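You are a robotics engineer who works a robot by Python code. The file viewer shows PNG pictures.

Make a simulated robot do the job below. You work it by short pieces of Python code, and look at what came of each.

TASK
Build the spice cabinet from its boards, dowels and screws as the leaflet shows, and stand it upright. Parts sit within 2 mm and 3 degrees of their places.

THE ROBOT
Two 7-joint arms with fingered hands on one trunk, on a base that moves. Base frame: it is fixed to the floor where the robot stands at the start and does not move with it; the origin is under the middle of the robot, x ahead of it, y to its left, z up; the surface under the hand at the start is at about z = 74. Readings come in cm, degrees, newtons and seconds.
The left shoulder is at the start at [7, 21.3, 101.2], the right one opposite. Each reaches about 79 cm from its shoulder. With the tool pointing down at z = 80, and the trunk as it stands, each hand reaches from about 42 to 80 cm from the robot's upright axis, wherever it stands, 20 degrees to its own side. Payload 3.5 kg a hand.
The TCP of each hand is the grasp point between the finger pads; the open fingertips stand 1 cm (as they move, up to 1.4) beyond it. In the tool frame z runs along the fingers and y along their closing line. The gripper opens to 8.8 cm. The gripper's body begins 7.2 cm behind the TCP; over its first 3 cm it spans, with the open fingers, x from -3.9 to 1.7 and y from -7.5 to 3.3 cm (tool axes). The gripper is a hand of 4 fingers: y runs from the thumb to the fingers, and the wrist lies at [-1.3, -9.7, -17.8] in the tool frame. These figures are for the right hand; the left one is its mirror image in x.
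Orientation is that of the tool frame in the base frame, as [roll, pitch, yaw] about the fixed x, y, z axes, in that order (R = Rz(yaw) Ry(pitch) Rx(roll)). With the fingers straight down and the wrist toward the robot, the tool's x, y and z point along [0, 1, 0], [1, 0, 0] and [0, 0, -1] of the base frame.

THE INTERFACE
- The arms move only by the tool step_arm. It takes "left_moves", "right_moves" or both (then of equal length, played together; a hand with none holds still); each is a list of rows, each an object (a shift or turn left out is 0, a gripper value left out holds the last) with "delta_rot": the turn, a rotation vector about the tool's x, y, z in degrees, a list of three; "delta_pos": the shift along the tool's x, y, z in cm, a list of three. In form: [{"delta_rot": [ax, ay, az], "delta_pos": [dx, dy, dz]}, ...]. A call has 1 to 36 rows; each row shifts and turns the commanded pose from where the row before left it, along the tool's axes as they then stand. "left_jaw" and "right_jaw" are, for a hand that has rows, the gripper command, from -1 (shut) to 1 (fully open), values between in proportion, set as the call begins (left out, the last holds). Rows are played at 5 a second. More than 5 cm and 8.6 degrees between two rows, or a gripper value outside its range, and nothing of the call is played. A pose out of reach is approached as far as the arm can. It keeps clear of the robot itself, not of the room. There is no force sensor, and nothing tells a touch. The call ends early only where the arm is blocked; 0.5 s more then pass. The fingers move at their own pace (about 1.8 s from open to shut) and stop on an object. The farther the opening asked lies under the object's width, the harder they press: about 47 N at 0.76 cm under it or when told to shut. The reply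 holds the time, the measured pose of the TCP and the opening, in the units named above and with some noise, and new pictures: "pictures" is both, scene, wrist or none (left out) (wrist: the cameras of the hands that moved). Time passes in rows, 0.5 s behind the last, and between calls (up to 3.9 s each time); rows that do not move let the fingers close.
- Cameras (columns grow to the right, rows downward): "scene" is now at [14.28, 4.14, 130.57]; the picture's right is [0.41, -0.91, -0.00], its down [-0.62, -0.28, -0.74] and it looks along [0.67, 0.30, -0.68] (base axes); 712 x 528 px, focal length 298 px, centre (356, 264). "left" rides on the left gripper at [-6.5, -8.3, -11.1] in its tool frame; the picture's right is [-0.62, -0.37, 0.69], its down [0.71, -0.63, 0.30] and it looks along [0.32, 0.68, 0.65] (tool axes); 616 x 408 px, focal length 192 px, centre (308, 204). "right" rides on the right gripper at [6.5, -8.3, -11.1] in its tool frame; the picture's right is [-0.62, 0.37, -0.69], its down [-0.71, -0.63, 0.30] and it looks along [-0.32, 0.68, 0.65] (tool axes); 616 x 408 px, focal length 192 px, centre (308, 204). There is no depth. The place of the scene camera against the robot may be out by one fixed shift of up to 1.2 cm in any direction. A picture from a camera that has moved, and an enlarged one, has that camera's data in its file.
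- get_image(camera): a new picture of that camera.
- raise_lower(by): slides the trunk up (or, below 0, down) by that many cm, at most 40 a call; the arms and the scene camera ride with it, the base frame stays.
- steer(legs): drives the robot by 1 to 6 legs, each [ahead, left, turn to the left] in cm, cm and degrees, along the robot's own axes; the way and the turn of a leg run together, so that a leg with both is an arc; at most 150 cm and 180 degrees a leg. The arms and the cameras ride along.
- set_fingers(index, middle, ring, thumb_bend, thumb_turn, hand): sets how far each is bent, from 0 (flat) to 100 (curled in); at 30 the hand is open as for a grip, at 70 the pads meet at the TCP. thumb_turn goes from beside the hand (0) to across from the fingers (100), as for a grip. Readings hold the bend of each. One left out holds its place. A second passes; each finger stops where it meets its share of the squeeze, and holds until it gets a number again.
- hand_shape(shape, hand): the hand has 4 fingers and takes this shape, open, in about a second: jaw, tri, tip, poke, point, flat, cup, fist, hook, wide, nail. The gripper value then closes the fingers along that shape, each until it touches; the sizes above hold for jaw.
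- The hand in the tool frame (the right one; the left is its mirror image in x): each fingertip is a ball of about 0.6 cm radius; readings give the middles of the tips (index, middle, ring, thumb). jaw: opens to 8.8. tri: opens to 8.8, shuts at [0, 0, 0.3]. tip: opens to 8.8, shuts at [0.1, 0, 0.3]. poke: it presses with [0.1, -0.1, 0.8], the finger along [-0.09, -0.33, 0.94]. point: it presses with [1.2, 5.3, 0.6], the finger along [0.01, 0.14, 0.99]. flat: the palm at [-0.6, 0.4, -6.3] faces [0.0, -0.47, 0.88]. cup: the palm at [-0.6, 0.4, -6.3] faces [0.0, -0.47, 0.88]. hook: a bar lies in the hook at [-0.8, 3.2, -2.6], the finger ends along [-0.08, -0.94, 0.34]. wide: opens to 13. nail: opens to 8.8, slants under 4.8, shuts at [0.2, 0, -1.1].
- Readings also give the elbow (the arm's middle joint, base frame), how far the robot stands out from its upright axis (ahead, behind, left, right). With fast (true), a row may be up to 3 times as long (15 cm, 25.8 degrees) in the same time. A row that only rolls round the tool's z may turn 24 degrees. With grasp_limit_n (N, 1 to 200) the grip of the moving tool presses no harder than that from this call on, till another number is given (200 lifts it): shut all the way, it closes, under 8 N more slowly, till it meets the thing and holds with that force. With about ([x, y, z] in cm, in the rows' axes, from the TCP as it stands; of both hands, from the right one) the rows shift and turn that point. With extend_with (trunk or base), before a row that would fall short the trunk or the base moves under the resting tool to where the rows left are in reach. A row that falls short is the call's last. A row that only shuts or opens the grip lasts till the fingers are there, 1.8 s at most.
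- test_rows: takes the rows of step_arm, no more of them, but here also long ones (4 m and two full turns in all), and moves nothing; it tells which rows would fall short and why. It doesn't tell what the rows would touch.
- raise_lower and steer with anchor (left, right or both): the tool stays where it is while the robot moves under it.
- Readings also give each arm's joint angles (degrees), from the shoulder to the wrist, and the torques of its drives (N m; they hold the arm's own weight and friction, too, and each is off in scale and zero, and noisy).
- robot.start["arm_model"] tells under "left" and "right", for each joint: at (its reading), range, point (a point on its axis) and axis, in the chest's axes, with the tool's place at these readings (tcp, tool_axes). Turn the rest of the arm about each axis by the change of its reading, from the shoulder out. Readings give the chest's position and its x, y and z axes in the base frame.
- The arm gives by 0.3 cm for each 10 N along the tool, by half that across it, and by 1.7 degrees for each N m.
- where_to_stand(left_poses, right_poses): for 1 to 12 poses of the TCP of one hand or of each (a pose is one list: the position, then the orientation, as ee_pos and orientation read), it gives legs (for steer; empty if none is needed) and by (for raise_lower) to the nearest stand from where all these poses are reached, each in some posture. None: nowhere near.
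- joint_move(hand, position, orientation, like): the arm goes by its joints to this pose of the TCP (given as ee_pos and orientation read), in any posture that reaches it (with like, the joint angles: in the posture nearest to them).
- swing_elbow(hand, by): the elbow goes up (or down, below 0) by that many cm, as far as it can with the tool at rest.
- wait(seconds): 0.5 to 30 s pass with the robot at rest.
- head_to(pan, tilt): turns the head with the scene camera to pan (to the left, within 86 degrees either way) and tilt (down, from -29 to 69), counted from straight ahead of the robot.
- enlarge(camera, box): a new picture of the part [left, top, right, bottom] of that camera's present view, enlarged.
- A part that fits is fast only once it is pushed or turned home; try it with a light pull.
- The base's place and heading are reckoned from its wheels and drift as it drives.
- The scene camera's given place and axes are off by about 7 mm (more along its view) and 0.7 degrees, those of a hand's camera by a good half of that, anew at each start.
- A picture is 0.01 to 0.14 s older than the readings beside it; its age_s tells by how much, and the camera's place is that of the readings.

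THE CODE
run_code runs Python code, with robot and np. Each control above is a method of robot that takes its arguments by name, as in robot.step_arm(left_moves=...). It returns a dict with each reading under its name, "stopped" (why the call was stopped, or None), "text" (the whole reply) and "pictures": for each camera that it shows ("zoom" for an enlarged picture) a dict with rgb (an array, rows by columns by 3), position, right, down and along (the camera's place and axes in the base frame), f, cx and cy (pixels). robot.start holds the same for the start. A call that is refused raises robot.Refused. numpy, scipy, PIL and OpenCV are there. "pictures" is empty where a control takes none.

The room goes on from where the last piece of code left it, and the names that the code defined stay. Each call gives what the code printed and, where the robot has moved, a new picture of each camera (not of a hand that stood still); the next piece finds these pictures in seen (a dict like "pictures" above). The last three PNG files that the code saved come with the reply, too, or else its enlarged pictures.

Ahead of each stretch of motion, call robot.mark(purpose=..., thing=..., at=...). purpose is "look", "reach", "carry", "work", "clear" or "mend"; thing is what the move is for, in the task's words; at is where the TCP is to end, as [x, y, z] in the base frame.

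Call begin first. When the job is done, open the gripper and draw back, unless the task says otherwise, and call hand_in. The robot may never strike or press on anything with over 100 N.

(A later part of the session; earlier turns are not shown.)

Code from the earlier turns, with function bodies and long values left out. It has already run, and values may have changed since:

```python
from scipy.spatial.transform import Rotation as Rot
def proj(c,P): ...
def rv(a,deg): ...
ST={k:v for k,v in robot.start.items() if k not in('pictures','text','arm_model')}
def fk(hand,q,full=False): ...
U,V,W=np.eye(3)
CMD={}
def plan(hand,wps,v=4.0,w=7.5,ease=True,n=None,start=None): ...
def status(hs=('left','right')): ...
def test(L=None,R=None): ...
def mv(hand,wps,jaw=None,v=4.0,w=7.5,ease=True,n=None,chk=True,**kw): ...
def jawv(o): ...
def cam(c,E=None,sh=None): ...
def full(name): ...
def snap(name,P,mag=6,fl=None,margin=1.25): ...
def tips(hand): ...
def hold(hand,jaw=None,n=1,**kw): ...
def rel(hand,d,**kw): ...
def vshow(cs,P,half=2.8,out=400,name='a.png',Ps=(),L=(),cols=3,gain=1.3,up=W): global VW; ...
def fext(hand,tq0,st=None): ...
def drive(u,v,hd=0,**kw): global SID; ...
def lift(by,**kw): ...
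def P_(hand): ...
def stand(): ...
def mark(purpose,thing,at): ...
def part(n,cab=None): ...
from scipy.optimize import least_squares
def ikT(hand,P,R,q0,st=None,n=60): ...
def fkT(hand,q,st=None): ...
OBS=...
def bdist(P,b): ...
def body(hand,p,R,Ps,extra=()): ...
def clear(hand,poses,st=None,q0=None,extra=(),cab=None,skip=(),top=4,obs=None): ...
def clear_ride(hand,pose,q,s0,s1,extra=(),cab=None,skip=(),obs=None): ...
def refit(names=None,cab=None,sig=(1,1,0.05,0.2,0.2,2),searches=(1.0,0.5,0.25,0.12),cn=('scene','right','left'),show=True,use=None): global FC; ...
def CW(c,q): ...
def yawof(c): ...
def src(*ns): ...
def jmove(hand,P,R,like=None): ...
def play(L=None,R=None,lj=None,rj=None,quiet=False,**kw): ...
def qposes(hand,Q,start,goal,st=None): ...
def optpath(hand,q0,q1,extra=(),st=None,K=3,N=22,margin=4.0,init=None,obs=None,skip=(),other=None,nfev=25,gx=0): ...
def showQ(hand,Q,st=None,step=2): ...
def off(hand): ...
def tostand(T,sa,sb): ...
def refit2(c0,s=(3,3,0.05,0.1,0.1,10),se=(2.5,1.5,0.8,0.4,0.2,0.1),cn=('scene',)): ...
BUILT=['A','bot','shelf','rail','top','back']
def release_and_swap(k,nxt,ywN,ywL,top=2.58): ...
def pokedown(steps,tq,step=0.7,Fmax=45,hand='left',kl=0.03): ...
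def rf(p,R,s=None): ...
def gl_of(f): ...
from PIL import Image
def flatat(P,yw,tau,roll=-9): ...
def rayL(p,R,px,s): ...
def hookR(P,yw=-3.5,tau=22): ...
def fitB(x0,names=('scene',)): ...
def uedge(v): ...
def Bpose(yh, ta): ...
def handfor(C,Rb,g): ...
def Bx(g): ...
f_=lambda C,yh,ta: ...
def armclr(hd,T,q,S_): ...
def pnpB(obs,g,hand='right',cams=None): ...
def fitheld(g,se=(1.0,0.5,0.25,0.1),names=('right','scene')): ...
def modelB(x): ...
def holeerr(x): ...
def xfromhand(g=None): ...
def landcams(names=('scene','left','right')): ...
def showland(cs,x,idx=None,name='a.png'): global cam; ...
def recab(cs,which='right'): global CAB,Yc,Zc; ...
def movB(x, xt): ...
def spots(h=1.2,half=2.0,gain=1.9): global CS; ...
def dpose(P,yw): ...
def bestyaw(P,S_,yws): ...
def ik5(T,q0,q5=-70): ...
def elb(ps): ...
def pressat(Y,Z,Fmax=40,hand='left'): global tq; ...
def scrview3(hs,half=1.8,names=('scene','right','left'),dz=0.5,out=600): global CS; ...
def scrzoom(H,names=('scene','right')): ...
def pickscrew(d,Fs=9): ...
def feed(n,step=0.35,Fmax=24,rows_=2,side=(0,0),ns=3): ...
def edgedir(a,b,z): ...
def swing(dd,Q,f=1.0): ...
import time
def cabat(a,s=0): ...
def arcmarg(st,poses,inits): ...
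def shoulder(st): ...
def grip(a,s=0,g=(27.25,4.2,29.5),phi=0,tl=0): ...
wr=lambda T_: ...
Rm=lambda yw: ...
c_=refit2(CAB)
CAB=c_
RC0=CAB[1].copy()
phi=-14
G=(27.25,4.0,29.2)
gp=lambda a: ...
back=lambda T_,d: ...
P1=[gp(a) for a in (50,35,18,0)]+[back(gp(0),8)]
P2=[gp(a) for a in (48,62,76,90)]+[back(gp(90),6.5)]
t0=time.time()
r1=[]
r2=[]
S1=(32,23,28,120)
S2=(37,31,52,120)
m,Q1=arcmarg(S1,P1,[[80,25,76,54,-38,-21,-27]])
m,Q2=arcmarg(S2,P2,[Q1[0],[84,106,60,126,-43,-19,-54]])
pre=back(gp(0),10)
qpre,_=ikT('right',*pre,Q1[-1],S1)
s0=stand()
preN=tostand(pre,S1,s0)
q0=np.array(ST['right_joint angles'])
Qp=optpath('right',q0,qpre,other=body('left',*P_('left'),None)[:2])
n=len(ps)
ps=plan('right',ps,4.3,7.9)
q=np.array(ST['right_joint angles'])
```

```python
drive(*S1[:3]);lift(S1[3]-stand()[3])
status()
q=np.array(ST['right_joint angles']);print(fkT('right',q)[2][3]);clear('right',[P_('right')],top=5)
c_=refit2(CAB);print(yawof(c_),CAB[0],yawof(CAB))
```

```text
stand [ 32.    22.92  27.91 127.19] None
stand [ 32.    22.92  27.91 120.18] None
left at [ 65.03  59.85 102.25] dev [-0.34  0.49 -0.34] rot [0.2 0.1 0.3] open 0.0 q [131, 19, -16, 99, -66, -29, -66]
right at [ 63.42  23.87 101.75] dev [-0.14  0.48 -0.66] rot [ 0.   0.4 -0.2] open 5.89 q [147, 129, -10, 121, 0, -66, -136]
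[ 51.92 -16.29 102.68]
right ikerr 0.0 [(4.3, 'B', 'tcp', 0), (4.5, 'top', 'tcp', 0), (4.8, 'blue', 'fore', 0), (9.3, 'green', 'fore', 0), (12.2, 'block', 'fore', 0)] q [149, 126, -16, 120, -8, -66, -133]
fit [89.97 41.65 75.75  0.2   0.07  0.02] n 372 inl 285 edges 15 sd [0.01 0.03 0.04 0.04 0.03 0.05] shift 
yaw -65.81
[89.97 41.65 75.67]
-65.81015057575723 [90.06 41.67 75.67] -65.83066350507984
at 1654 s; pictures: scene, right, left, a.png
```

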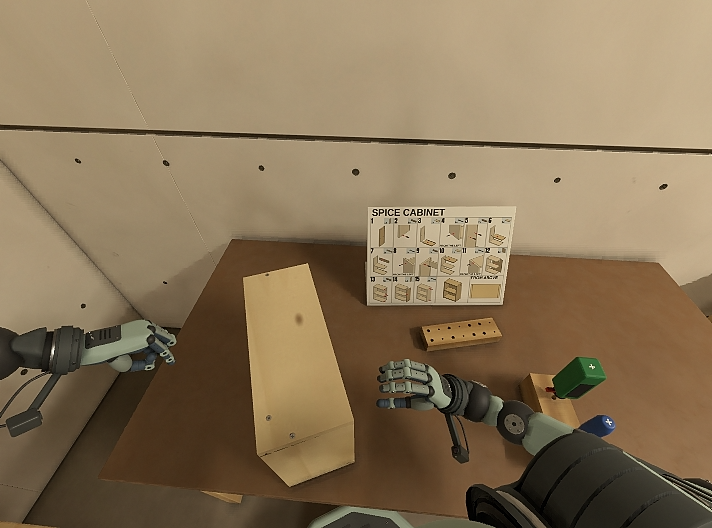

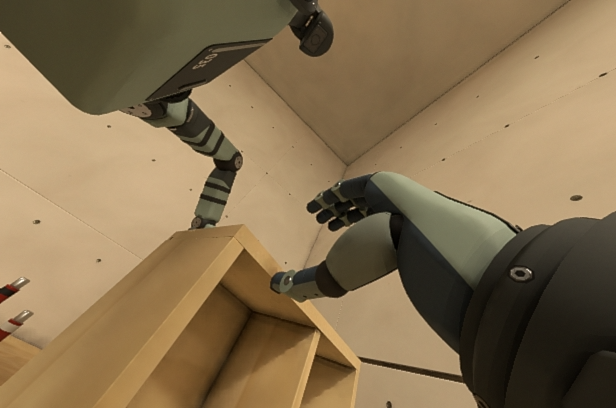

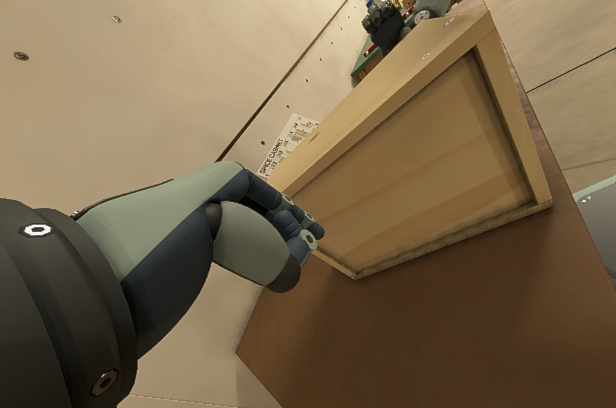

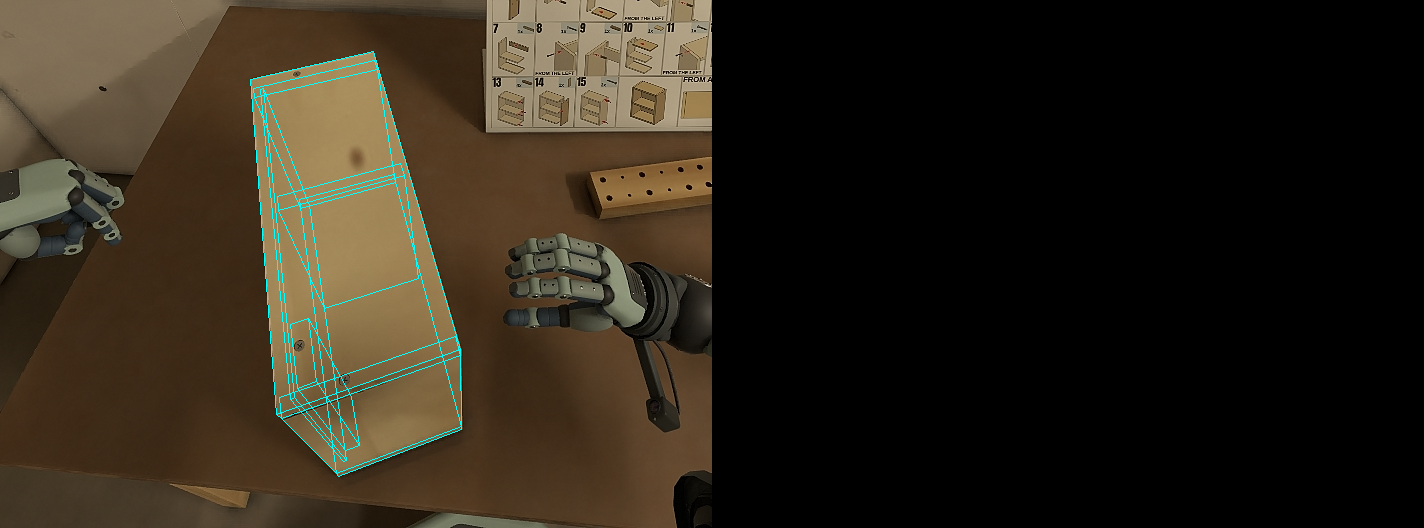

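```python
CAB=c_;PIV=np.r_[CAB[0][:2],74.1];RC0=CAB[1].copy();Xc,Yc,Zc=RC0.T
o=off('right');adj=lambda T_:(T_[0]-o,T_[1])
ps=plan('right',[adj(back(gp(0),4)),adj(gp(0))],2.0)
arc=[adj(gp(a)) for a in np.arange(4,66,4)]
test(R=ps+arc)
clear('right',ps+arc[:12],top=8,skip=('B','top','A','shelf','rail','back','bot'))
PF=[CW(CAB,(25,0,33)),CW(CAB,(25,0,16)),CW(CAB,(25,0,0.75))]
CS=[snap('right',np.array([P_q+W*3,P_q-W*3,P_q+Zc*3,P_q-Zc*3])) for P_q in PF]
vshow(CS,PF,half=3,out=600,gain=1.6)
```

```text
test: right hand would fall short: row 10, 11, 12, 13, 14, 15, 16, 17, 18, 19, 20, 21, 22, 23 (row 10: joint 1, 2 at its end (1 is at the shoulder); short by 0.6 cm and 1.0 degrees; another posture of the arm reaches the last pose; with extend_with the robot looks for a place from which the rows are in reach)
right ikerr 30.5 [(3.6, 'blue', 'elbow', 7), (8.9, 'block', 'elbow', 13), (9.1, 'green', 'fore', 1), (11.0, 'leaf', 'wrist', 18), (13.2, 'table', 'wrist', 2), (19.5, 'rack', 'wrist', 0), (55.2, 'bench', 'tcp', 6)] q [169, 146, -9, 118, 34, 3, -73]
at 1654 s; pictures: scene, a.png
```

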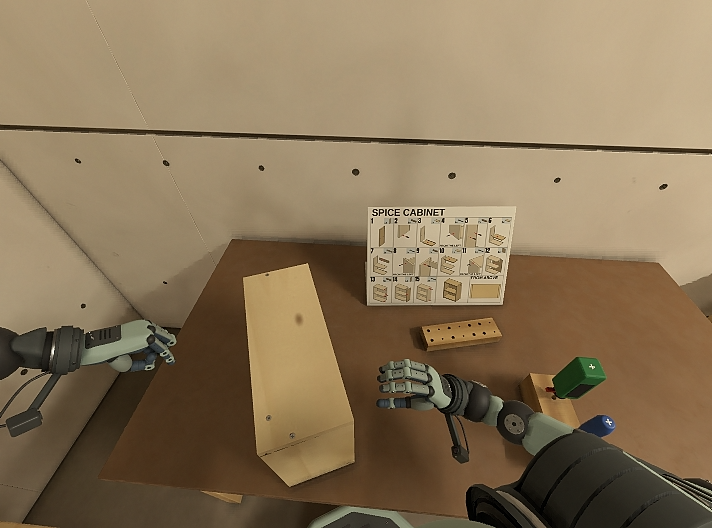

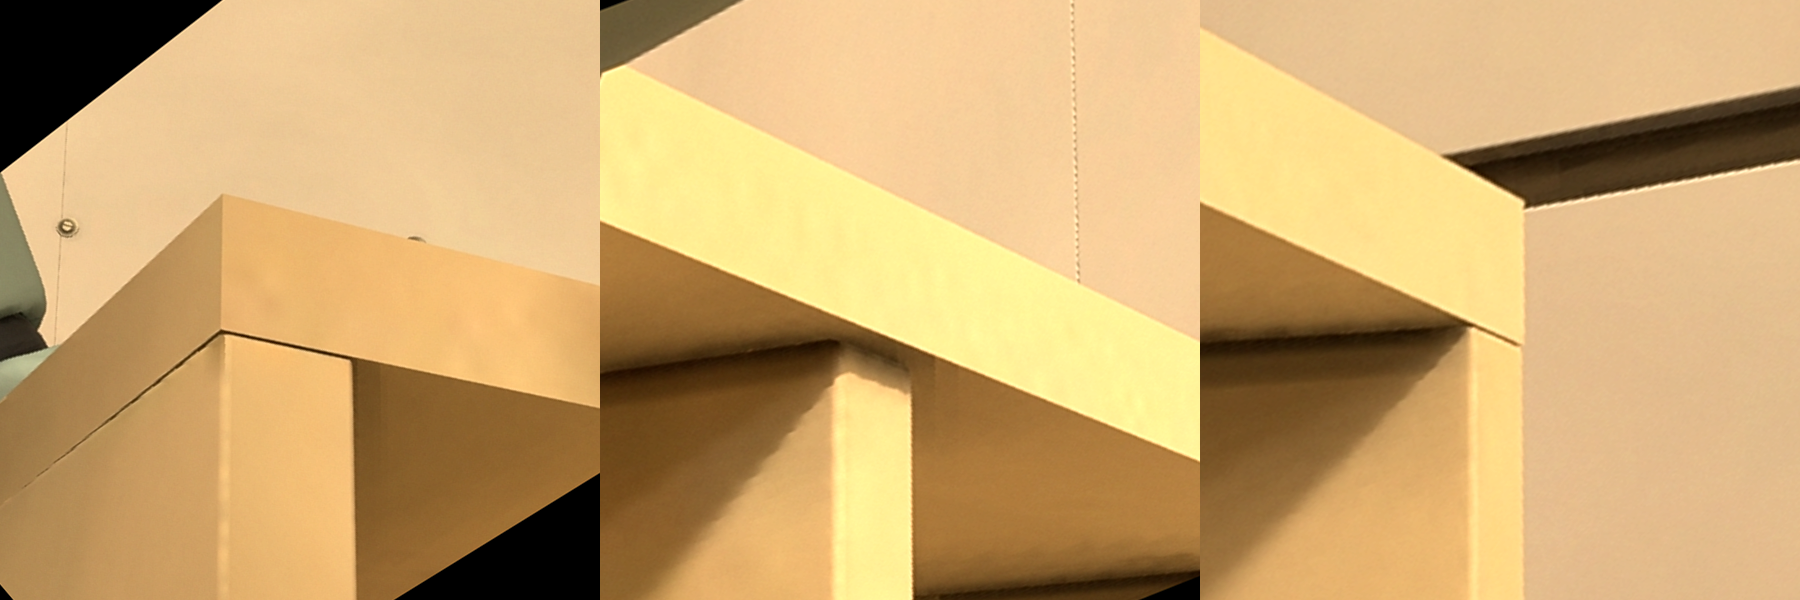

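```python
def selfmotion(q,T_,sg,n=60,st=None,step=5):
    out=[];v0=None
    for i in range(n):
        p,R,Ps,As=fk('right',q,True);J=np.vstack([np.cross(As,p-Ps).T/30,As.T]);v=np.linalg.svd(J)[2][-1]
        v=v*(np.sign(v@v0) if v0 is not None else sg*np.sign(v[0]));v0=v
        q,e=ikT('right',*T_,q+v*step,st,n=0) if False else (q+v*step,0)
        for _ in range(3):
            p,R,Ps,As=fk('right',q,True);J=np.vstack([np.cross(As,p-Ps).T,As.T*30])
            er=np.r_[T_[0]-p,30*Rot.from_matrix(T_[1]@R.T).as_rotvec()];q=q+np.degrees(np.linalg.pinv(J)@er)
        out.append(q.copy())
    return out
q=np.array(ST['right_joint angles']);T_=fk('right',q,True)[:2]
for q_ in selfmotion(q,T_,-1,n=44,step=6)[::3]:
    p,R,J=fkT('right',q_);Pb,rb,nb=body('right',p,R,J);print(q_.round().astype(int).tolist(),J[3].round(1),'blue %.1f green %.1f'%((bdist(Pb,OBS['blue'])-rb).min(),(bdist(Pb,OBS['green'])-rb).min()))
```

```text
[147, 131, -7, 121, 4, -66, -137] [ 51.2 -16.  102.1] blue 5.5 green 9.8
[147, 138, 0, 120, 18, -66, -142] [ 49.1 -14.6 100.3] blue 6.6 green 10.6
[148, 145, 7, 120, 33, -65, -147] [ 47.3 -12.8  98.4] blue 7.9 green 11.5
[150, 152, 13, 119, 47, -63, -152] [ 46.  -10.3  96.5] blue 9.4 green 12.4
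[153, 159, 19, 118, 61, -61, -156] [45.1 -7.4 94.7] blue 10.9 green 13.3
[157, 166, 26, 116, 75, -58, -160] [44.8 -4.  93. ] blue 12.1 green 14.1
[162, 173, 33, 115, 88, -54, -163] [45.  -0.3 91.7] blue 13.3 green 14.1
[168, 180, 41, 113, 100, -49, -164] [45.7  3.6 90.9] blue 14.5 green 14.1
[174, 186, 50, 111, 112, -44, -164] [47.1  7.5 90.6] blue 15.0 green 14.1
[182, 191, 60, 109, 123, -38, -163] [48.9 11.2 90.8] blue 15.0 green 14.1
[190, 194, 71, 108, 132, -33, -161] [51.3 14.3 91.5] blue 15.0 green 14.1
[198, 196, 82, 106, 142, -28, -158] [53.9 16.8 92.7] blue 15.0 green 14.1
[207, 197, 93, 105, 151, -24, -154] [56.9 18.6 94.1] blue 15.0 green 14.1
[215, 196, 105, 104, 160, -21, -149] [60.  19.6 95.9] blue 15.0 green 14.1
[223, 193, 116, 103, 169, -19, -143] [63.2 19.9 97.9] blue 15.0 green 14.1
at 1654 s; pictures: none, as the robot has not moved
```

```python
for q_ in selfmotion(q,T_,+1,n=44,step=6)[::3]:
    p,R,J=fkT('right',q_);Pb,rb,nb=body('right',p,R,J);print(q_.round().astype(int).tolist(),J[3].round(1),'blue %.1f green %.1f'%((bdist(Pb,OBS['blue'])-rb).min(),(bdist(Pb,OBS['green'])-rb).min()))
print(OBS['blue'],ST['right_elbow'])
```

```text
[148, 127, -13, 121, -5, -66, -134] [ 52.7 -16.5 103.2] blue 4.9 green 9.3
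[152, 121, -22, 120, -18, -66, -130] [ 55.1 -16.9 104.6] blue 4.4 green 8.5
[158, 117, -33, 120, -29, -65, -126] [ 57.3 -16.9 105.7] blue 4.3 green 7.4
[165, 113, -45, 120, -39, -64, -122] [ 59.3 -16.6 106.6] blue 4.4 green 6.5
[175, 111, -58, 119, -47, -63, -120] [ 61.  -16.  107.2] blue 4.7 green 5.9
[185, 110, -71, 119, -53, -62, -118] [ 62.5 -15.4 107.7] blue 5.1 green 5.5
[195, 109, -84, 118, -60, -61, -116] [ 63.9 -14.7 108.1] blue 5.6 green 5.2
[205, 110, -97, 117, -66, -60, -114] [ 65.3 -13.9 108.5] blue 6.2 green 5.1
[215, 111, -111, 117, -72, -58, -112] [ 66.7 -12.9 108.9] blue 6.7 green 5.1
[225, 113, -124, 116, -79, -56, -111] [ 68.2 -11.6 109.2] blue 7.5 green 5.4
[234, 117, -136, 115, -87, -54, -109] [ 69.9  -9.9 109.5] blue 8.4 green 6.0
[241, 122, -148, 114, -96, -51, -108] [ 71.6  -7.5 109.8] blue 9.7 green 7.1
[246, 129, -160, 112, -106, -46, -107] [ 73.4  -4.5 109.9] blue 11.5 green 8.7
[249, 137, -170, 110, -117, -41, -107] [ 74.7  -0.9 109.7] blue 13.1 green 10.7
[250, 146, -180, 109, -127, -36, -109] [ 75.4   3.1 109.2] blue 14.4 green 12.8
(array([ 64.46, -17.64,  81.  ]), array([[1., 0., 0.],
       [0., 1., 0.],
       [0., 0., 1.]]), array([ 4.,  4., 13.])) [54.18, 3.7, 102.82]
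at 1654 s; pictures: none, as the robot has not moved
```

```python
def jlin(q0,q1,n=11,show=True):
    ob=dict(OBS);ob.update({n_:part(n_,CAB) for n_ in BUILT})
    for t in np.linspace(0,1,n):
        q_=q0*(1-t)+q1*t;p,R,J=fkT('right',q_);Pb,rb,nb=body('right',p,R,J,[([0,4,0],1.5,'f'),([0,-4,0],1.5,'t'),([-2.3,4,0],1.5,'r')])
        dd=sorted((round(float((bdist(Pb,b)-rb).min()),1),k) for k,b in ob.items())[:2]
        print('%.1f'%t,p.round(1),'z',R[:,2].round(2),'el',J[3].round(0),dd)
for dist,up in ((10,0),(7,0)):
    T_=back(gp(0),dist);T_=(T_[0]+W*up,T_[1])
    for qi in ([20,70,88,117,-64,-61,-114],[60,75,50,117,-50,-61,-120]):
        q1,e=ikT('right',*T_,np.array(qi,float));print(dist,q1.round(),e)
        if dist==10: jlin(q,q1)
```

```text
10 [  19.   70.   90.  116.  -63.  -61. -114.] 8.319394021576693e-08
0.0 [ 63.5  23.6 101.9] z [-0.17  0.99  0.  ] el [ 52. -16. 103.] [(4.2, 'top'), (4.6, 'B')]
0.1 [ 65.3  19.8 100.1] z [-0.09  0.99 -0.14] el [ 51. -19. 107.] [(3.9, 'blue'), (6.5, 'green')]
0.2 [66.6 16.9 99.2] z [-0.04  0.96 -0.26] el [ 52. -21. 111.] [(2.9, 'blue'), (4.9, 'green')]
0.3 [67.5 15.1 99. ] z [-0.04  0.93 -0.36] el [ 54. -21. 114.] [(2.7, 'green'), (4.1, 'blue')]
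0.4 [68.  14.6 99. ] z [-0.06  0.91 -0.42] el [ 56. -21. 117.] [(2.1, 'green'), (4.5, 'blue')]
0.5 [68.  15.3 99.2] z [-0.1   0.9  -0.43] el [ 59. -20. 118.] [(3.1, 'green'), (5.9, 'blue')]
0.6 [67.4 16.9 99.3] z [-0.15  0.9  -0.41] el [ 62. -19. 118.] [(4.7, 'green'), (7.3, 'blue')]
0.7 [66.4 18.9 99.6] z [-0.2   0.91 -0.35] el [ 64. -17. 117.] [(4.8, 'green'), (7.5, 'blue')]
0.8 [ 65.2  20.9 100. ] z [-0.23  0.94 -0.26] el [ 65. -16. 115.] [(5.2, 'green'), (6.4, 'B')]
0.9 [ 64.1  22.6 100.6] z [-0.23  0.96 -0.13] el [ 66. -15. 111.] [(5.2, 'B'), (5.8, 'green')]
1.0 [ 63.5  23.5 101.3] z [-0.18  0.98  0.  ] el [ 65. -14. 108.] [(4.3, 'top'), (4.7, 'B')]
10 [  23.   70.   85.  116.  -66.  -61. -114.] 2.2781495945221818e-05
0.0 [ 63.5  23.6 101.9] z [-0.17  0.99  0.  ] el [ 52. -16. 103.] [(4.2, 'top'), (4.6, 'B')]
0.1 [ 65.3  19.9 100.1] z [-0.09  0.99 -0.14] el [ 52. -19. 107.] [(4.0, 'blue'), (6.5, 'green')]
0.2 [66.6 17.  99.2] z [-0.04  0.97 -0.26] el [ 52. -20. 111.] [(2.9, 'blue'), (4.9, 'green')]
0.3 [67.5 15.2 98.9] z [-0.03  0.94 -0.35] el [ 54. -21. 114.] [(2.8, 'green'), (4.0, 'blue')]
0.4 [68.  14.7 99. ] z [-0.05  0.91 -0.41] el [ 56. -21. 117.] [(2.2, 'green'), (4.5, 'blue')]
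0.5 [68.1 15.4 99.2] z [-0.09  0.9  -0.43] el [ 59. -20. 118.] [(3.1, 'green'), (5.8, 'blue')]
0.6 [67.6 16.9 99.3] z [-0.14  0.9  -0.41] el [ 62. -19. 118.] [(4.6, 'green'), (7.1, 'blue')]
0.7 [66.6 18.8 99.6] z [-0.19  0.92 -0.35] el [ 64. -17. 117.] [(4.7, 'green'), (7.4, 'blue')]
0.8 [ 65.4  20.8 100. ] z [-0.22  0.94 -0.25] el [ 66. -16. 115.] [(5.1, 'green'), (6.5, 'B')]
0.9 [ 64.2  22.5 100.6] z [-0.22  0.97 -0.13] el [ 66. -15. 112.] [(5.3, 'B'), (5.8, 'green')]
1.0 [ 63.5  23.5 101.3] z [-0.18  0.98  0.  ] el [ 65. -14. 108.] [(4.3, 'top'), (4.7, 'B')]
7 [  25.   66.   85.  118.  -59.  -57. -120.] 3.739077544204805e-07
7 [  30.   66.   79.  117.  -62.  -56. -119.] 2.0881689302869414e-05
at 1654 s; pictures: none, as the robot has not moved
```

```python
mark('reach','spice cabinet',gp(0)[0])
rel('right',W*8,v=3,quiet=True)
q=np.array(ST['right_joint angles']);print(q.round())
T_=back(gp(0),9);T_=(T_[0]+W*1.0,T_[1])
q1,e=ikT('right',*T_,np.array([35,68,72,117,-68,-58,-116.]));print(q1.round(),e);jlin(q,q1)
```

```text
[ 140.  127.    4.  135.   -5.  -56. -124.]
[  26.   70.   83.  119.  -63.  -58. -116.] 5.616336313415806e-06
0.0 [ 63.5  23.6 110. ] z [-0.17  0.99  0.  ] el [ 51. -18. 105.] [(5.3, 'B'), (6.3, 'top')]
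0.1 [ 65.1  21.5 107.9] z [-0.11  0.99 -0.11] el [ 52. -20. 109.] [(7.3, 'B'), (7.8, 'blue')]
0.2 [ 66.2  19.8 106.4] z [-0.08  0.97 -0.21] el [ 53. -21. 112.] [(7.7, 'blue'), (7.9, 'green')]
0.3 [ 66.9  18.9 105.4] z [-0.07  0.96 -0.29] el [ 55. -21. 115.] [(7.6, 'green'), (8.3, 'blue')]
0.4 [ 67.2  18.6 104.6] z [-0.09  0.94 -0.33] el [ 57. -21. 117.] [(7.3, 'green'), (9.1, 'blue')]
0.5 [ 67.1  19.1 103.9] z [-0.12  0.93 -0.35] el [ 60. -20. 118.] [(7.4, 'green'), (9.5, 'blue')]
0.6 [ 66.6  20.1 103.4] z [-0.16  0.93 -0.33] el [ 62. -19. 118.] [(7.1, 'green'), (8.6, 'B')]
0.7 [ 65.9  21.3 103. ] z [-0.2   0.94 -0.28] el [ 64. -17. 117.] [(6.9, 'green'), (7.3, 'B')]
0.8 [ 64.9  22.6 102.7] z [-0.22  0.95 -0.2 ] el [ 66. -16. 115.] [(6.1, 'B'), (6.6, 'top')]
0.9 [ 64.   23.8 102.5] z [-0.22  0.97 -0.11] el [ 66. -15. 112.] [(4.7, 'B'), (4.8, 'top')]
1.0 [ 63.3  24.5 102.3] z [-0.18  0.98  0.  ] el [ 66. -14. 109.] [(3.4, 'top'), (3.7, 'B')]
at 1655 s; pictures: scene, right
```

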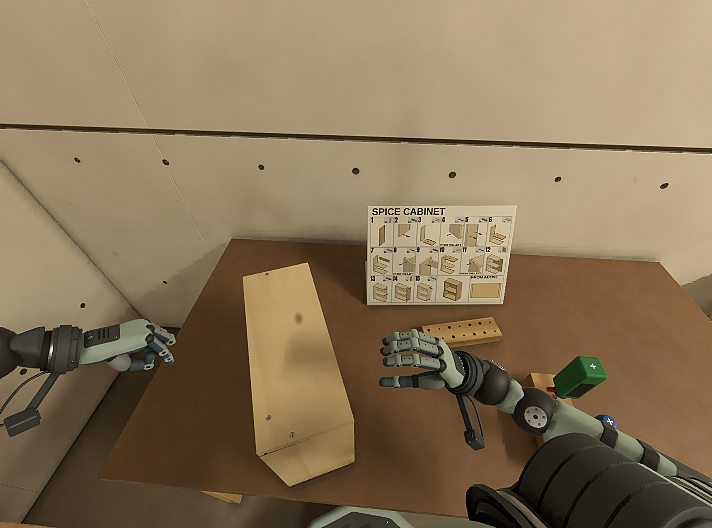

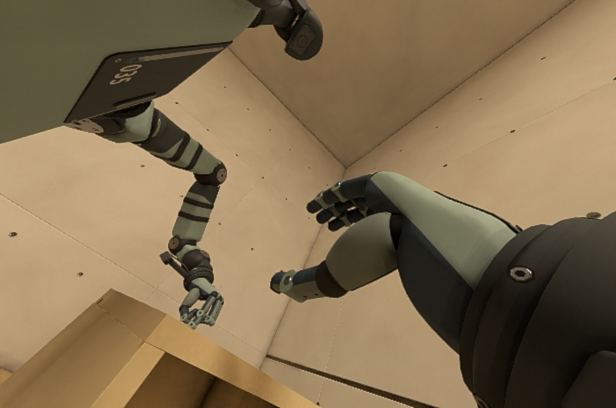

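```python
T_=back(gp(0),10);T_=(T_[0]+W*1.0,T_[1])
q1,e=ikT('right',*T_,q1)
jmove('right',T_[0],T_[1],like=q1)
o=np.array([-0.2,0.2,-0.55]);adj=lambda T_:(T_[0]-o,T_[1])
ps=plan('right',[adj(back(gp(0),5)),adj(gp(0))],2.0)
arc=[adj(gp(a)) for a in np.arange(4,66,4)]
test(R=ps+arc)
clear('right',ps+arc[:12],top=6,skip=('B','top','A','shelf','rail','back','bot'))
```

```text
None
right at [ 63.48  23.45 102.27] dev [0. 0. 0.] rot [0. 0. 0.] open 5.89 q [20, 72, 90, 119, -62, -61, -115]
test: every row is in reach
right ikerr 0.0 [(3.1, 'green', 'elbow', 6), (5.1, 'blue', 'elbow', 5), (10.9, 'leaf', 'wrist', 18), (13.1, 'table', 'wrist', 2), (14.5, 'block', 'fore', 0), (19.5, 'rack', 'wrist', 0)] q [80, 48, 79, 91, -32, -8, -47]
at 1660 s; pictures: scene, right
```

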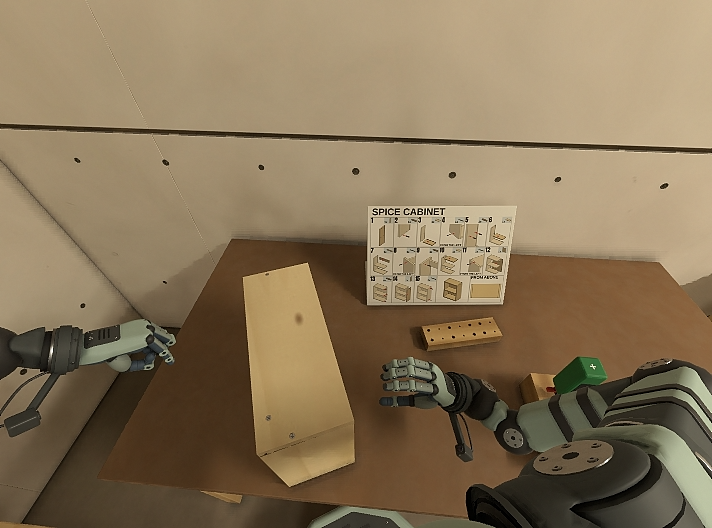

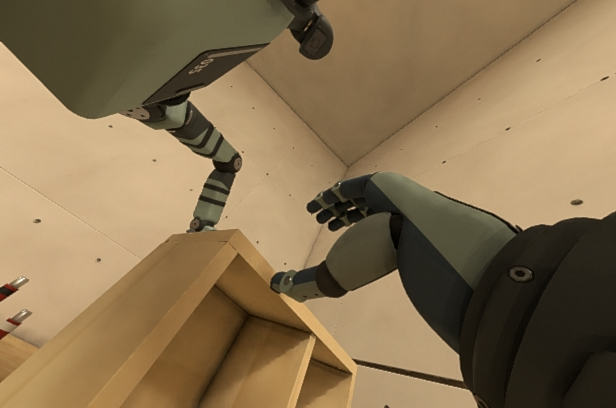

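```python
o=off('right');adj=lambda T_:(T_[0]-o,T_[1])
mv('right',[adj(back(gp(0),5.5)),adj(gp(0))],v=2.0)
def cabrel(P,a=0): o_,R_=cabat(a);return (np.array(P)-o_)@R_
print(cabrel(tips('right')),cabrel(P_('right')[0]))
q=np.array(ST['right_joint angles']);print('elbow',fkT('right',q)[2][3])
clear('right',[P_('right')]+[adj(gp(a)) for a in np.arange(4,52,4)],top=3,skip=('B','top','A','shelf','rail','back','bot'))
Pg=gp(0)[0]
CS=[snap(n,np.array([Pg-W*7,Pg+W*7,Pg+V*7,Pg-V*10,Pg+U*7,Pg-U*7])) for n in ('scene','right')]
vshow(CS,Pg-Yc*3,half=7,out=700)
```

```text
right at [ 61.63  33.35 101.56] dev [-0.07  0.02  0.21] rot [-0.   0.1  0.3] open 5.89 q [29, 57, 86, 118, -49, -48, -129]
[[31.07  4.49 29.68]
 [31.09  4.19 28.25]
 [31.15  3.51 27.  ]
 [23.73  4.29 29.2 ]] [27.46  4.05 29.25]
elbow [ 66.95  -9.06 103.83]
right ikerr 0.0 [(2.8, 'green', 'elbow', 0), (4.6, 'blue', 'elbow', 0), (10.7, 'leaf', 'wrist', 12)] q [79, 47, 80, 91, -32, -8, -47]
at 1662 s; pictures: scene, right, a.png
```

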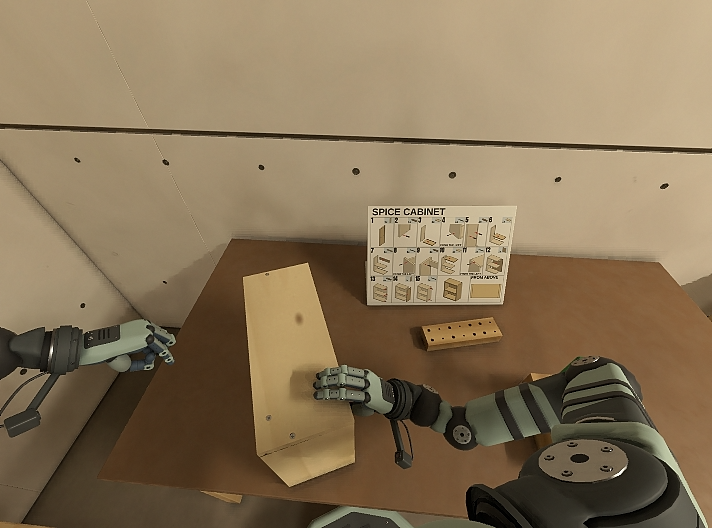

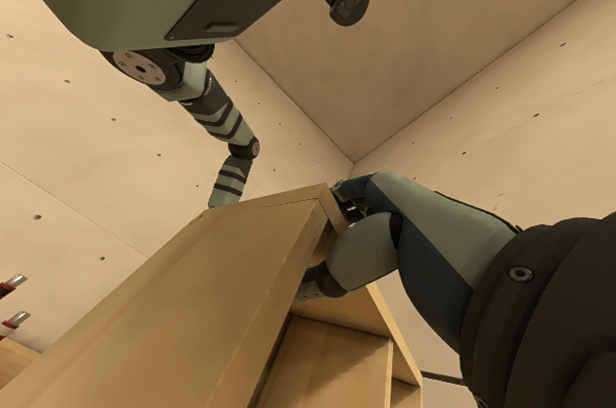

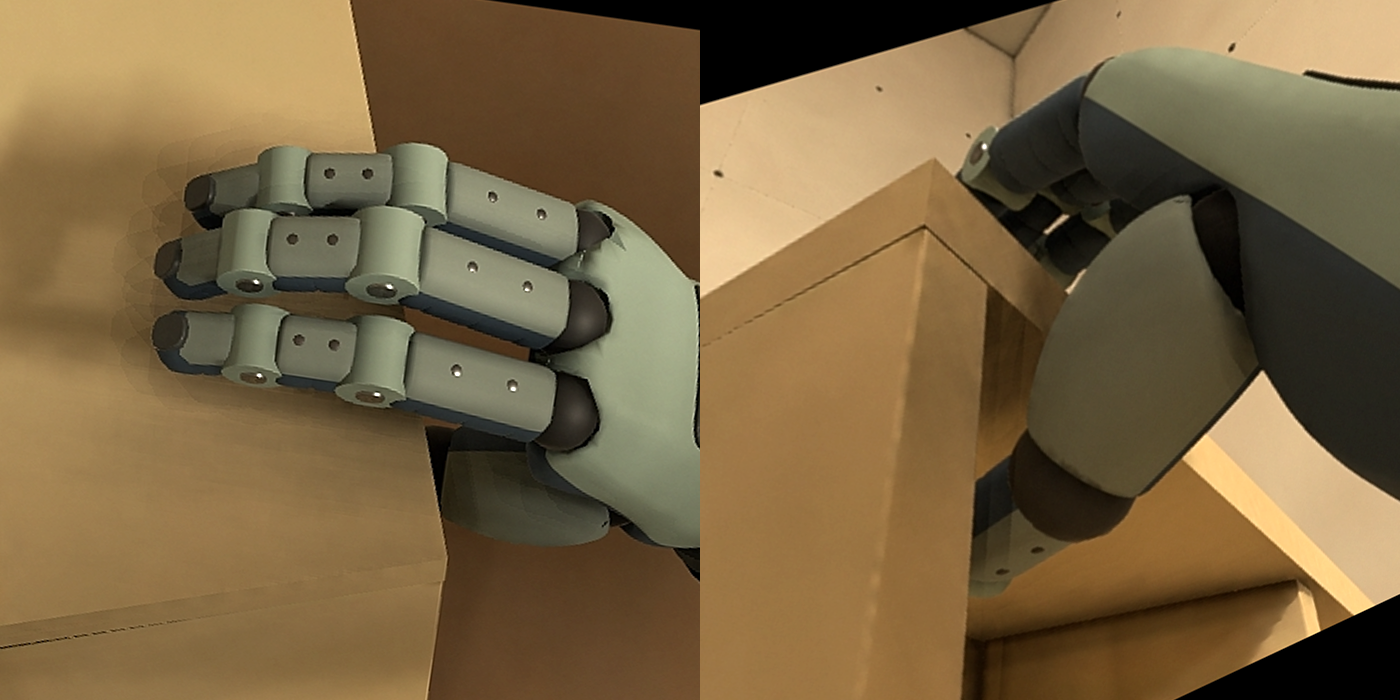

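```python
tqA=np.array(ST['right_joint torques'])
rel('right',-W*0.15,n=1,jaw=-1,quiet=True)
last=9
for i in range(5):
    hold('right',-1,n=3,quiet=True);print(ST['right_opening'],ST['right_fingertips'],fext('right',tqA))
    if ST['right_opening']<1.0 or abs(ST['right_opening']-last)<0.05: break
    last=ST['right_opening']
status(['right']);print(cabrel(tips('right')))
CS=[snap(n,np.array([Pg-W*7,Pg+W*7,Pg+V*7,Pg-V*10,Pg+U*7,Pg-U*7])) for n in ('scene','right')]
vshow(CS,Pg-Yc*3,half=7,out=700)
```

```text
1.43 [[0.5, 1.21, 0.48], [-0.88, 1.09, 0.38], [-2.32, 1.4, 0.01], [-0.04, -1.58, 0.15]] [-0.27 -0.74  0.95]
0.37 [[0.47, 0.84, 0.34], [-0.99, 0.81, 0.32], [-2.3, 0.86, 0.12], [0.1, -1.24, 0.18]] [ 0.82 -1.32  2.94]
right at [ 61.67  33.42 101.29] dev [-0.03  0.09  0.09] rot [ 0.1 -0.4  0.2] open 0.37 q [29, 57, 86, 118, -50, -48, -129]
[[28.03  4.54 29.57]
 [28.01  4.17 28.16]
 [28.07  3.67 26.93]
 [25.95  4.29 29.24]]
at 1665 s; pictures: scene, right, a.png
```

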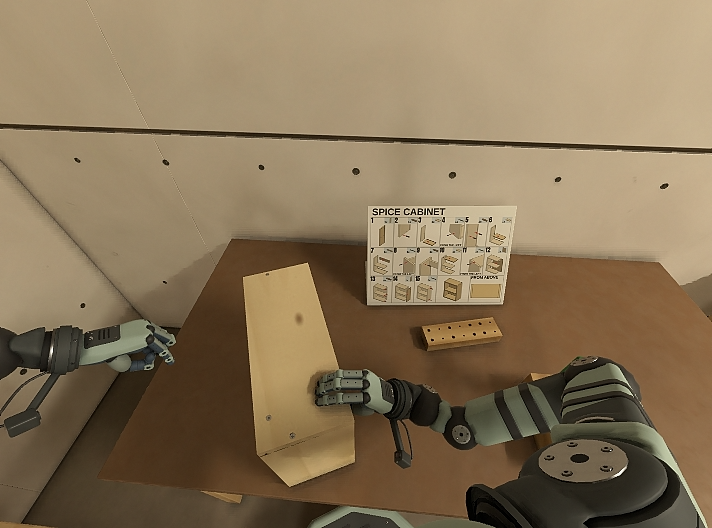

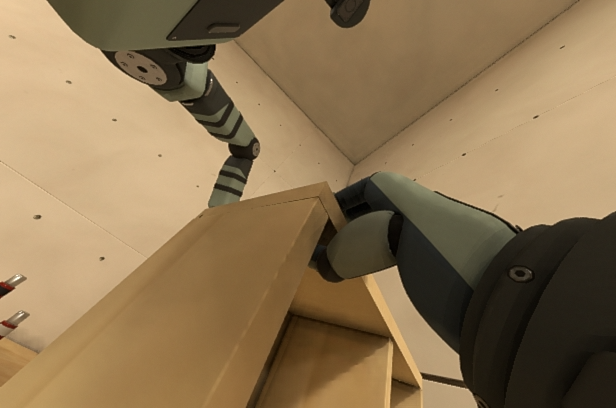

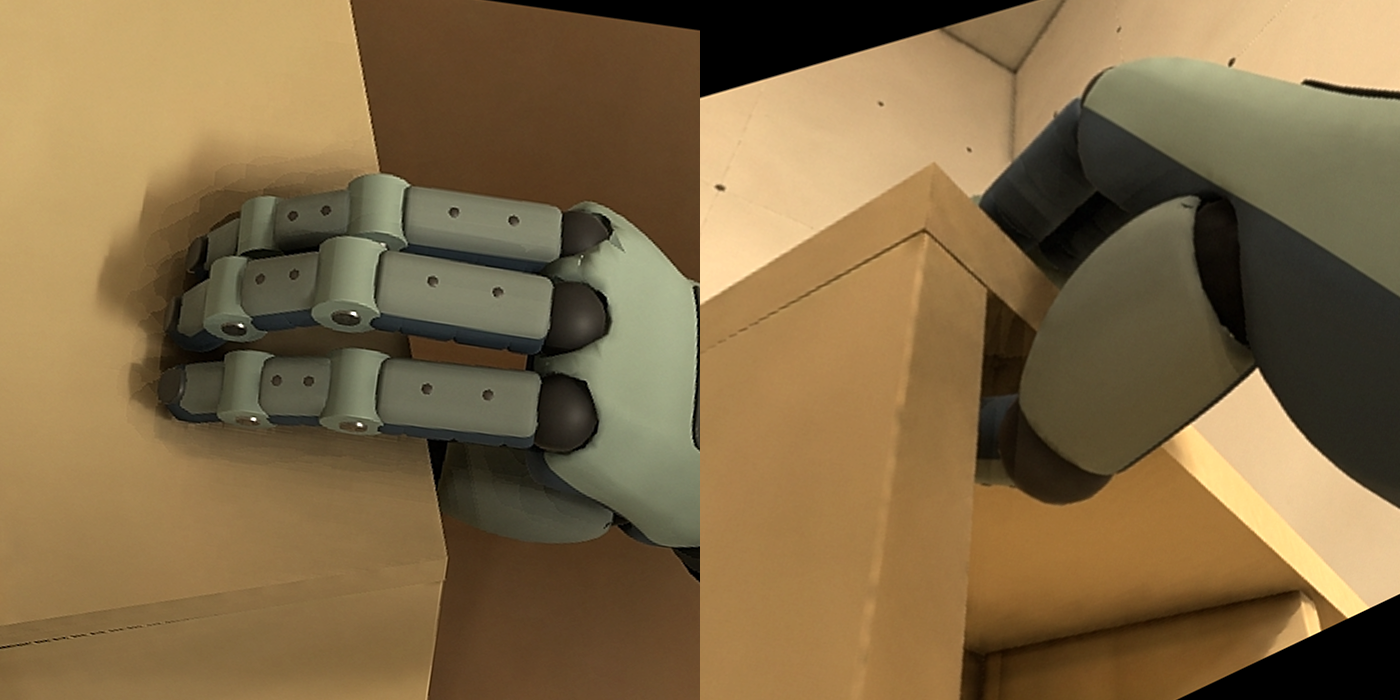

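```python
C0=(CMD['right'][0].copy(),CMD['right'][1].copy());M0=P_('right')[0].copy();tqG=np.array(ST['right_joint torques'])
def arcpose(a,C=None,a0=0,piv=None,ax=None):
    C=C or C0;piv=PIV if piv is None else piv;Q=rv(Yc if ax is None else ax,a-a0+1e-9);return (piv+Q@(C[0]-piv),Q@C[1])
def cabtilt(a): Q=rv(Yc,a+1e-9);return (PIV+Q@np.array([0,0,1.57]),Q@RC0)
def cabstate(c):
    o_,R_=c;pf=o_-R_[:,0]*1.5;pb=pf+R_[:,1]*14
    a=np.degrees(np.arctan2(R_[2,2],R_[2,0]));print('tilt %.1f'%a,'roll %.1f'%np.degrees(np.arcsin(R_[2,1])),'Y heading %.1f'%np.degrees(np.arctan2(R_[1,1],R_[0,1])),'pivot front',pf,'back',pb,'TCP in cab',(P_('right')[0]-pf)@R_);return a,pf,pb
mark('work','spice cabinet',arcpose(90)[0])
play(R=[arcpose(a) for a in (0.7,2,4,6.5,9,11.5,13.5,15)])
print(ST['right_fingertips'],ST['right_elbow'])
c1=refit(cab=cabtilt(14.5),cn=('scene',),sig=(1,1,1,2,2,2),searches=(1.2,0.8,0.4,0.2,0.1));cabstate(c1)
```

```text
right at [ 68.76  36.57 107.56] dev [-0.24 -0.03 -0.27] rot [-0.1  0.2  0.5] open 0.01 q [38, 60, 94, 123, -44, -29, -107]
[[0.34, -0.4, 0.04], [-0.83, -0.11, 0.22], [-2.23, 0.2, -0.07], [-0.22, -1.7, 0.24]] [67.83, 16.75, 106.7]
fit [92.46 41.33 77.38 -4.45 -4.71  2.72] n 150 inl 83 edges 11 sd [0.03 0.05 0.07 0.07 0.06 0.08] shift 
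yaw -63.21
tilt 12.2 roll -6.0 Y heading 116.8 pivot front [92.25 41.05 75.92] back [85.97 53.48 74.46] TCP in cab [26.59  3.23 29.24]
at 1667 s; pictures: scene, right, a.png
```

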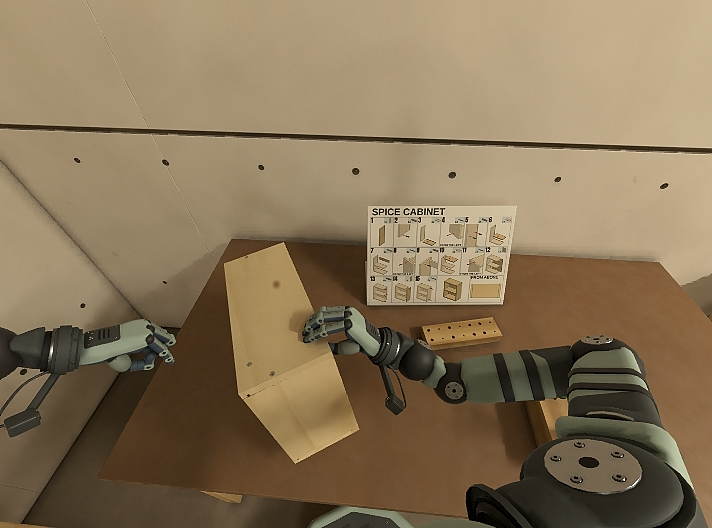

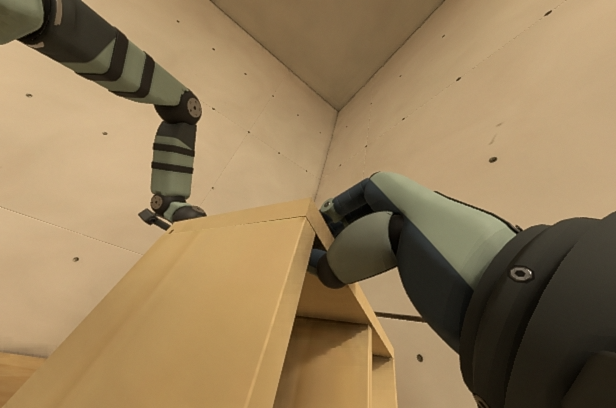

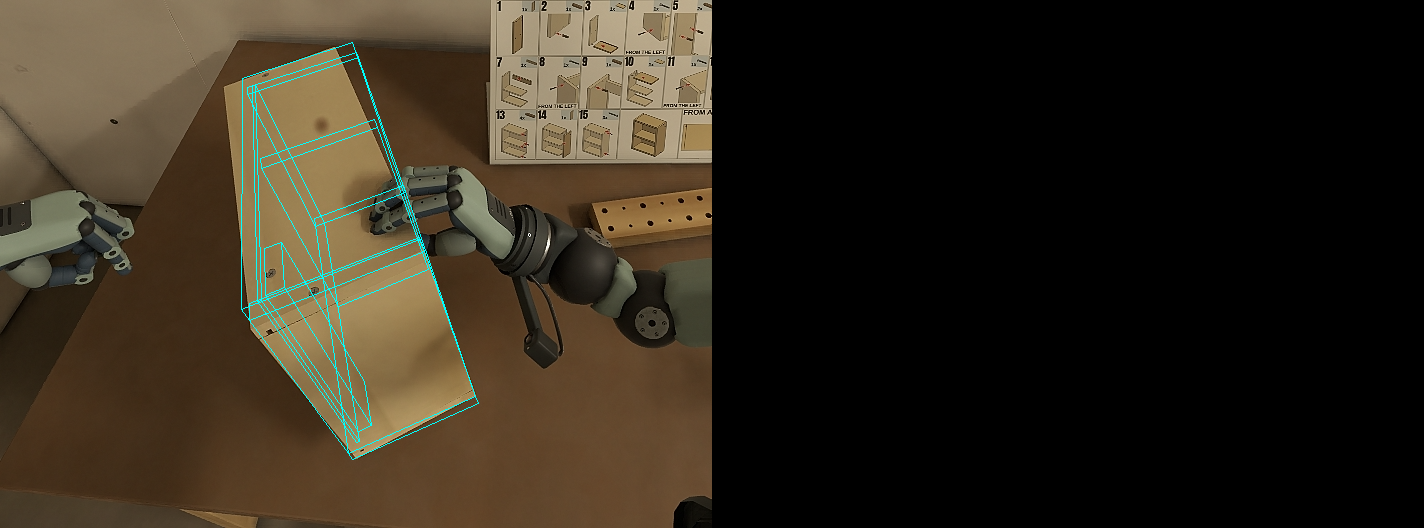

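```python
def pnp(pts,c0,k=None):
    k=k or cam(full('scene'));L=np.array([p_[0] for p_ in pts],float);px=np.array([p_[1] for p_ in pts],float)
    def mk(x): return (c0[0]+x[:3],Rot.from_rotvec(x[3:]).as_matrix()@c0[1])
    so=least_squares(lambda x:(proj(k,np.array([CW(mk(x),l) for l in L]))-px).ravel(),np.zeros(6));print('pnp res',np.abs(so.fun).max().round(1));return mk(so.x)
c1=pnp([((26.5,14,0),(224,263)),((26.5,0,0),(285,242)),((26.5,14,34),(239,395)),((26.5,0,34),(331,353)),((-1.5,14,34),(297,463)),((-1.5,0,34),(358,430))],c1)
c1=refit(cab=c1,cn=('scene',),sig=(1,1,1,2,2,2),searches=(0.6,0.4,0.2,0.1));cabstate(c1)
print('corners z',[(l,CW(c1,l).round(1)) for l in ((-1.5,0,0),(-1.5,14,0),(-1.5,0,34),(-1.5,14,34))],'CG',CW(c1,(12.5,7.57,17.6)),'grip',tips('right').mean(0))
R=P_('right')[1];print('tool in cab',(c1[1].T@R).round(2),fext('right',tqA))
print([(t_-c1[0])@c1[1]+[1.5,0,0] for t_ in tips('right')])
Image.fromarray(full('left')['rgb']).save('b.png')
```

```text
pnp res 1.5
fit [92.74 44.04 77.16  0.09  0.39  0.39] n 345 inl 319 edges 15 sd [0.02 0.03 0.03 0.04 0.04 0.04] shift 
yaw -59.38
tilt 9.4 roll -5.3 Y heading 120.6 pivot front [92.6  43.79 75.68] back [85.5  55.79 74.38] TCP in cab [27.88  2.94 29.16]
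corners z [((-1.5, 0, 0), array([92.6, 43.8, 75.7])), ((-1.5, 14, 0), array([85.5, 55.8, 74.4])), ((-1.5, 0, 34), array([63.5, 27.2, 81.2])), ((-1.5, 14, 34), array([56.4, 39.1, 79.9]))] CG [75.01 43.94 91.61] grip [ 69.32  36.75 106.88]
tool in cab [[ 0.13  0.99  0.08]
 [ 0.31 -0.12  0.94]
 [ 0.94 -0.1  -0.32]] [-5.54 -7.91 -7.5 ]
[array([27.54,  3.13, 29.51]), array([27.68,  2.9 , 28.32]), array([27.78,  2.15, 27.06]), array([26.19,  3.3 , 29.04])]
at 1667 s; pictures: a.png, b.png
```

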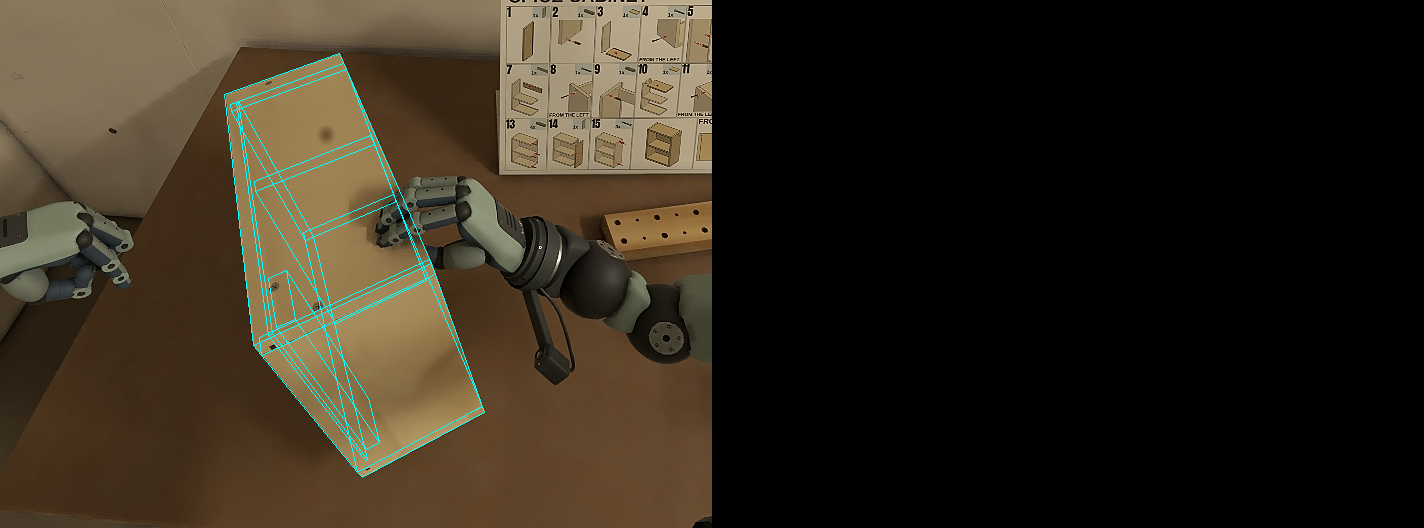

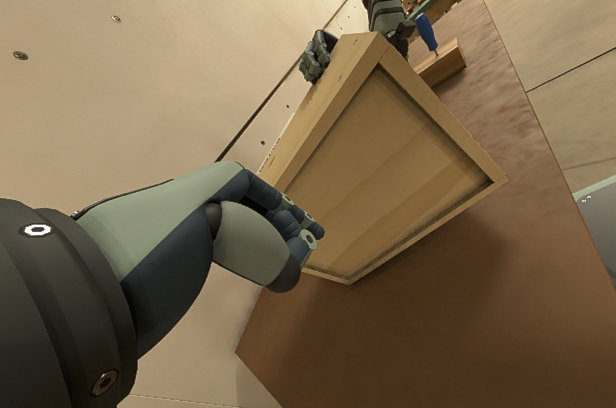

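```python
Pg=P_('right')[0]
CS=[snap(n,np.array([Pg-W*6,Pg+W*6,Pg+V*6,Pg-V*9,Pg+U*6,Pg-U*6])) for n in ('scene','right','left')]
vshow(CS,Pg-Yc*2,half=6,out=650,Ps=list(tips('right')),gain=1.5)
print(np.abs(full('right')['rgb'].astype(float)-seen['right']['rgb']).mean() if 'right' in seen else seen.keys())
print(ST['right_bend'],ST['right_joint torques'],tqG)
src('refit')
```

```text
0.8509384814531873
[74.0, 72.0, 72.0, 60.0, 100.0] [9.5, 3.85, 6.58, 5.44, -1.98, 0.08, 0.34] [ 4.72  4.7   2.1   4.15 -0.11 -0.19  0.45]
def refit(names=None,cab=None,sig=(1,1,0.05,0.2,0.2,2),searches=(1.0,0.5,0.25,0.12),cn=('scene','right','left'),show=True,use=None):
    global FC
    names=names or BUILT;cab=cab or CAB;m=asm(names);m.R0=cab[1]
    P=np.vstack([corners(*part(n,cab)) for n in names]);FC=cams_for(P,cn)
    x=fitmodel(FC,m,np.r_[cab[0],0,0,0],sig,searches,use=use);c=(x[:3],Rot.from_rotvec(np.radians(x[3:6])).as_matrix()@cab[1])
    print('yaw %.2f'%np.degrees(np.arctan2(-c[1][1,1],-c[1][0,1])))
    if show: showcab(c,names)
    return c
at 1667 s; pictures: a.png
```

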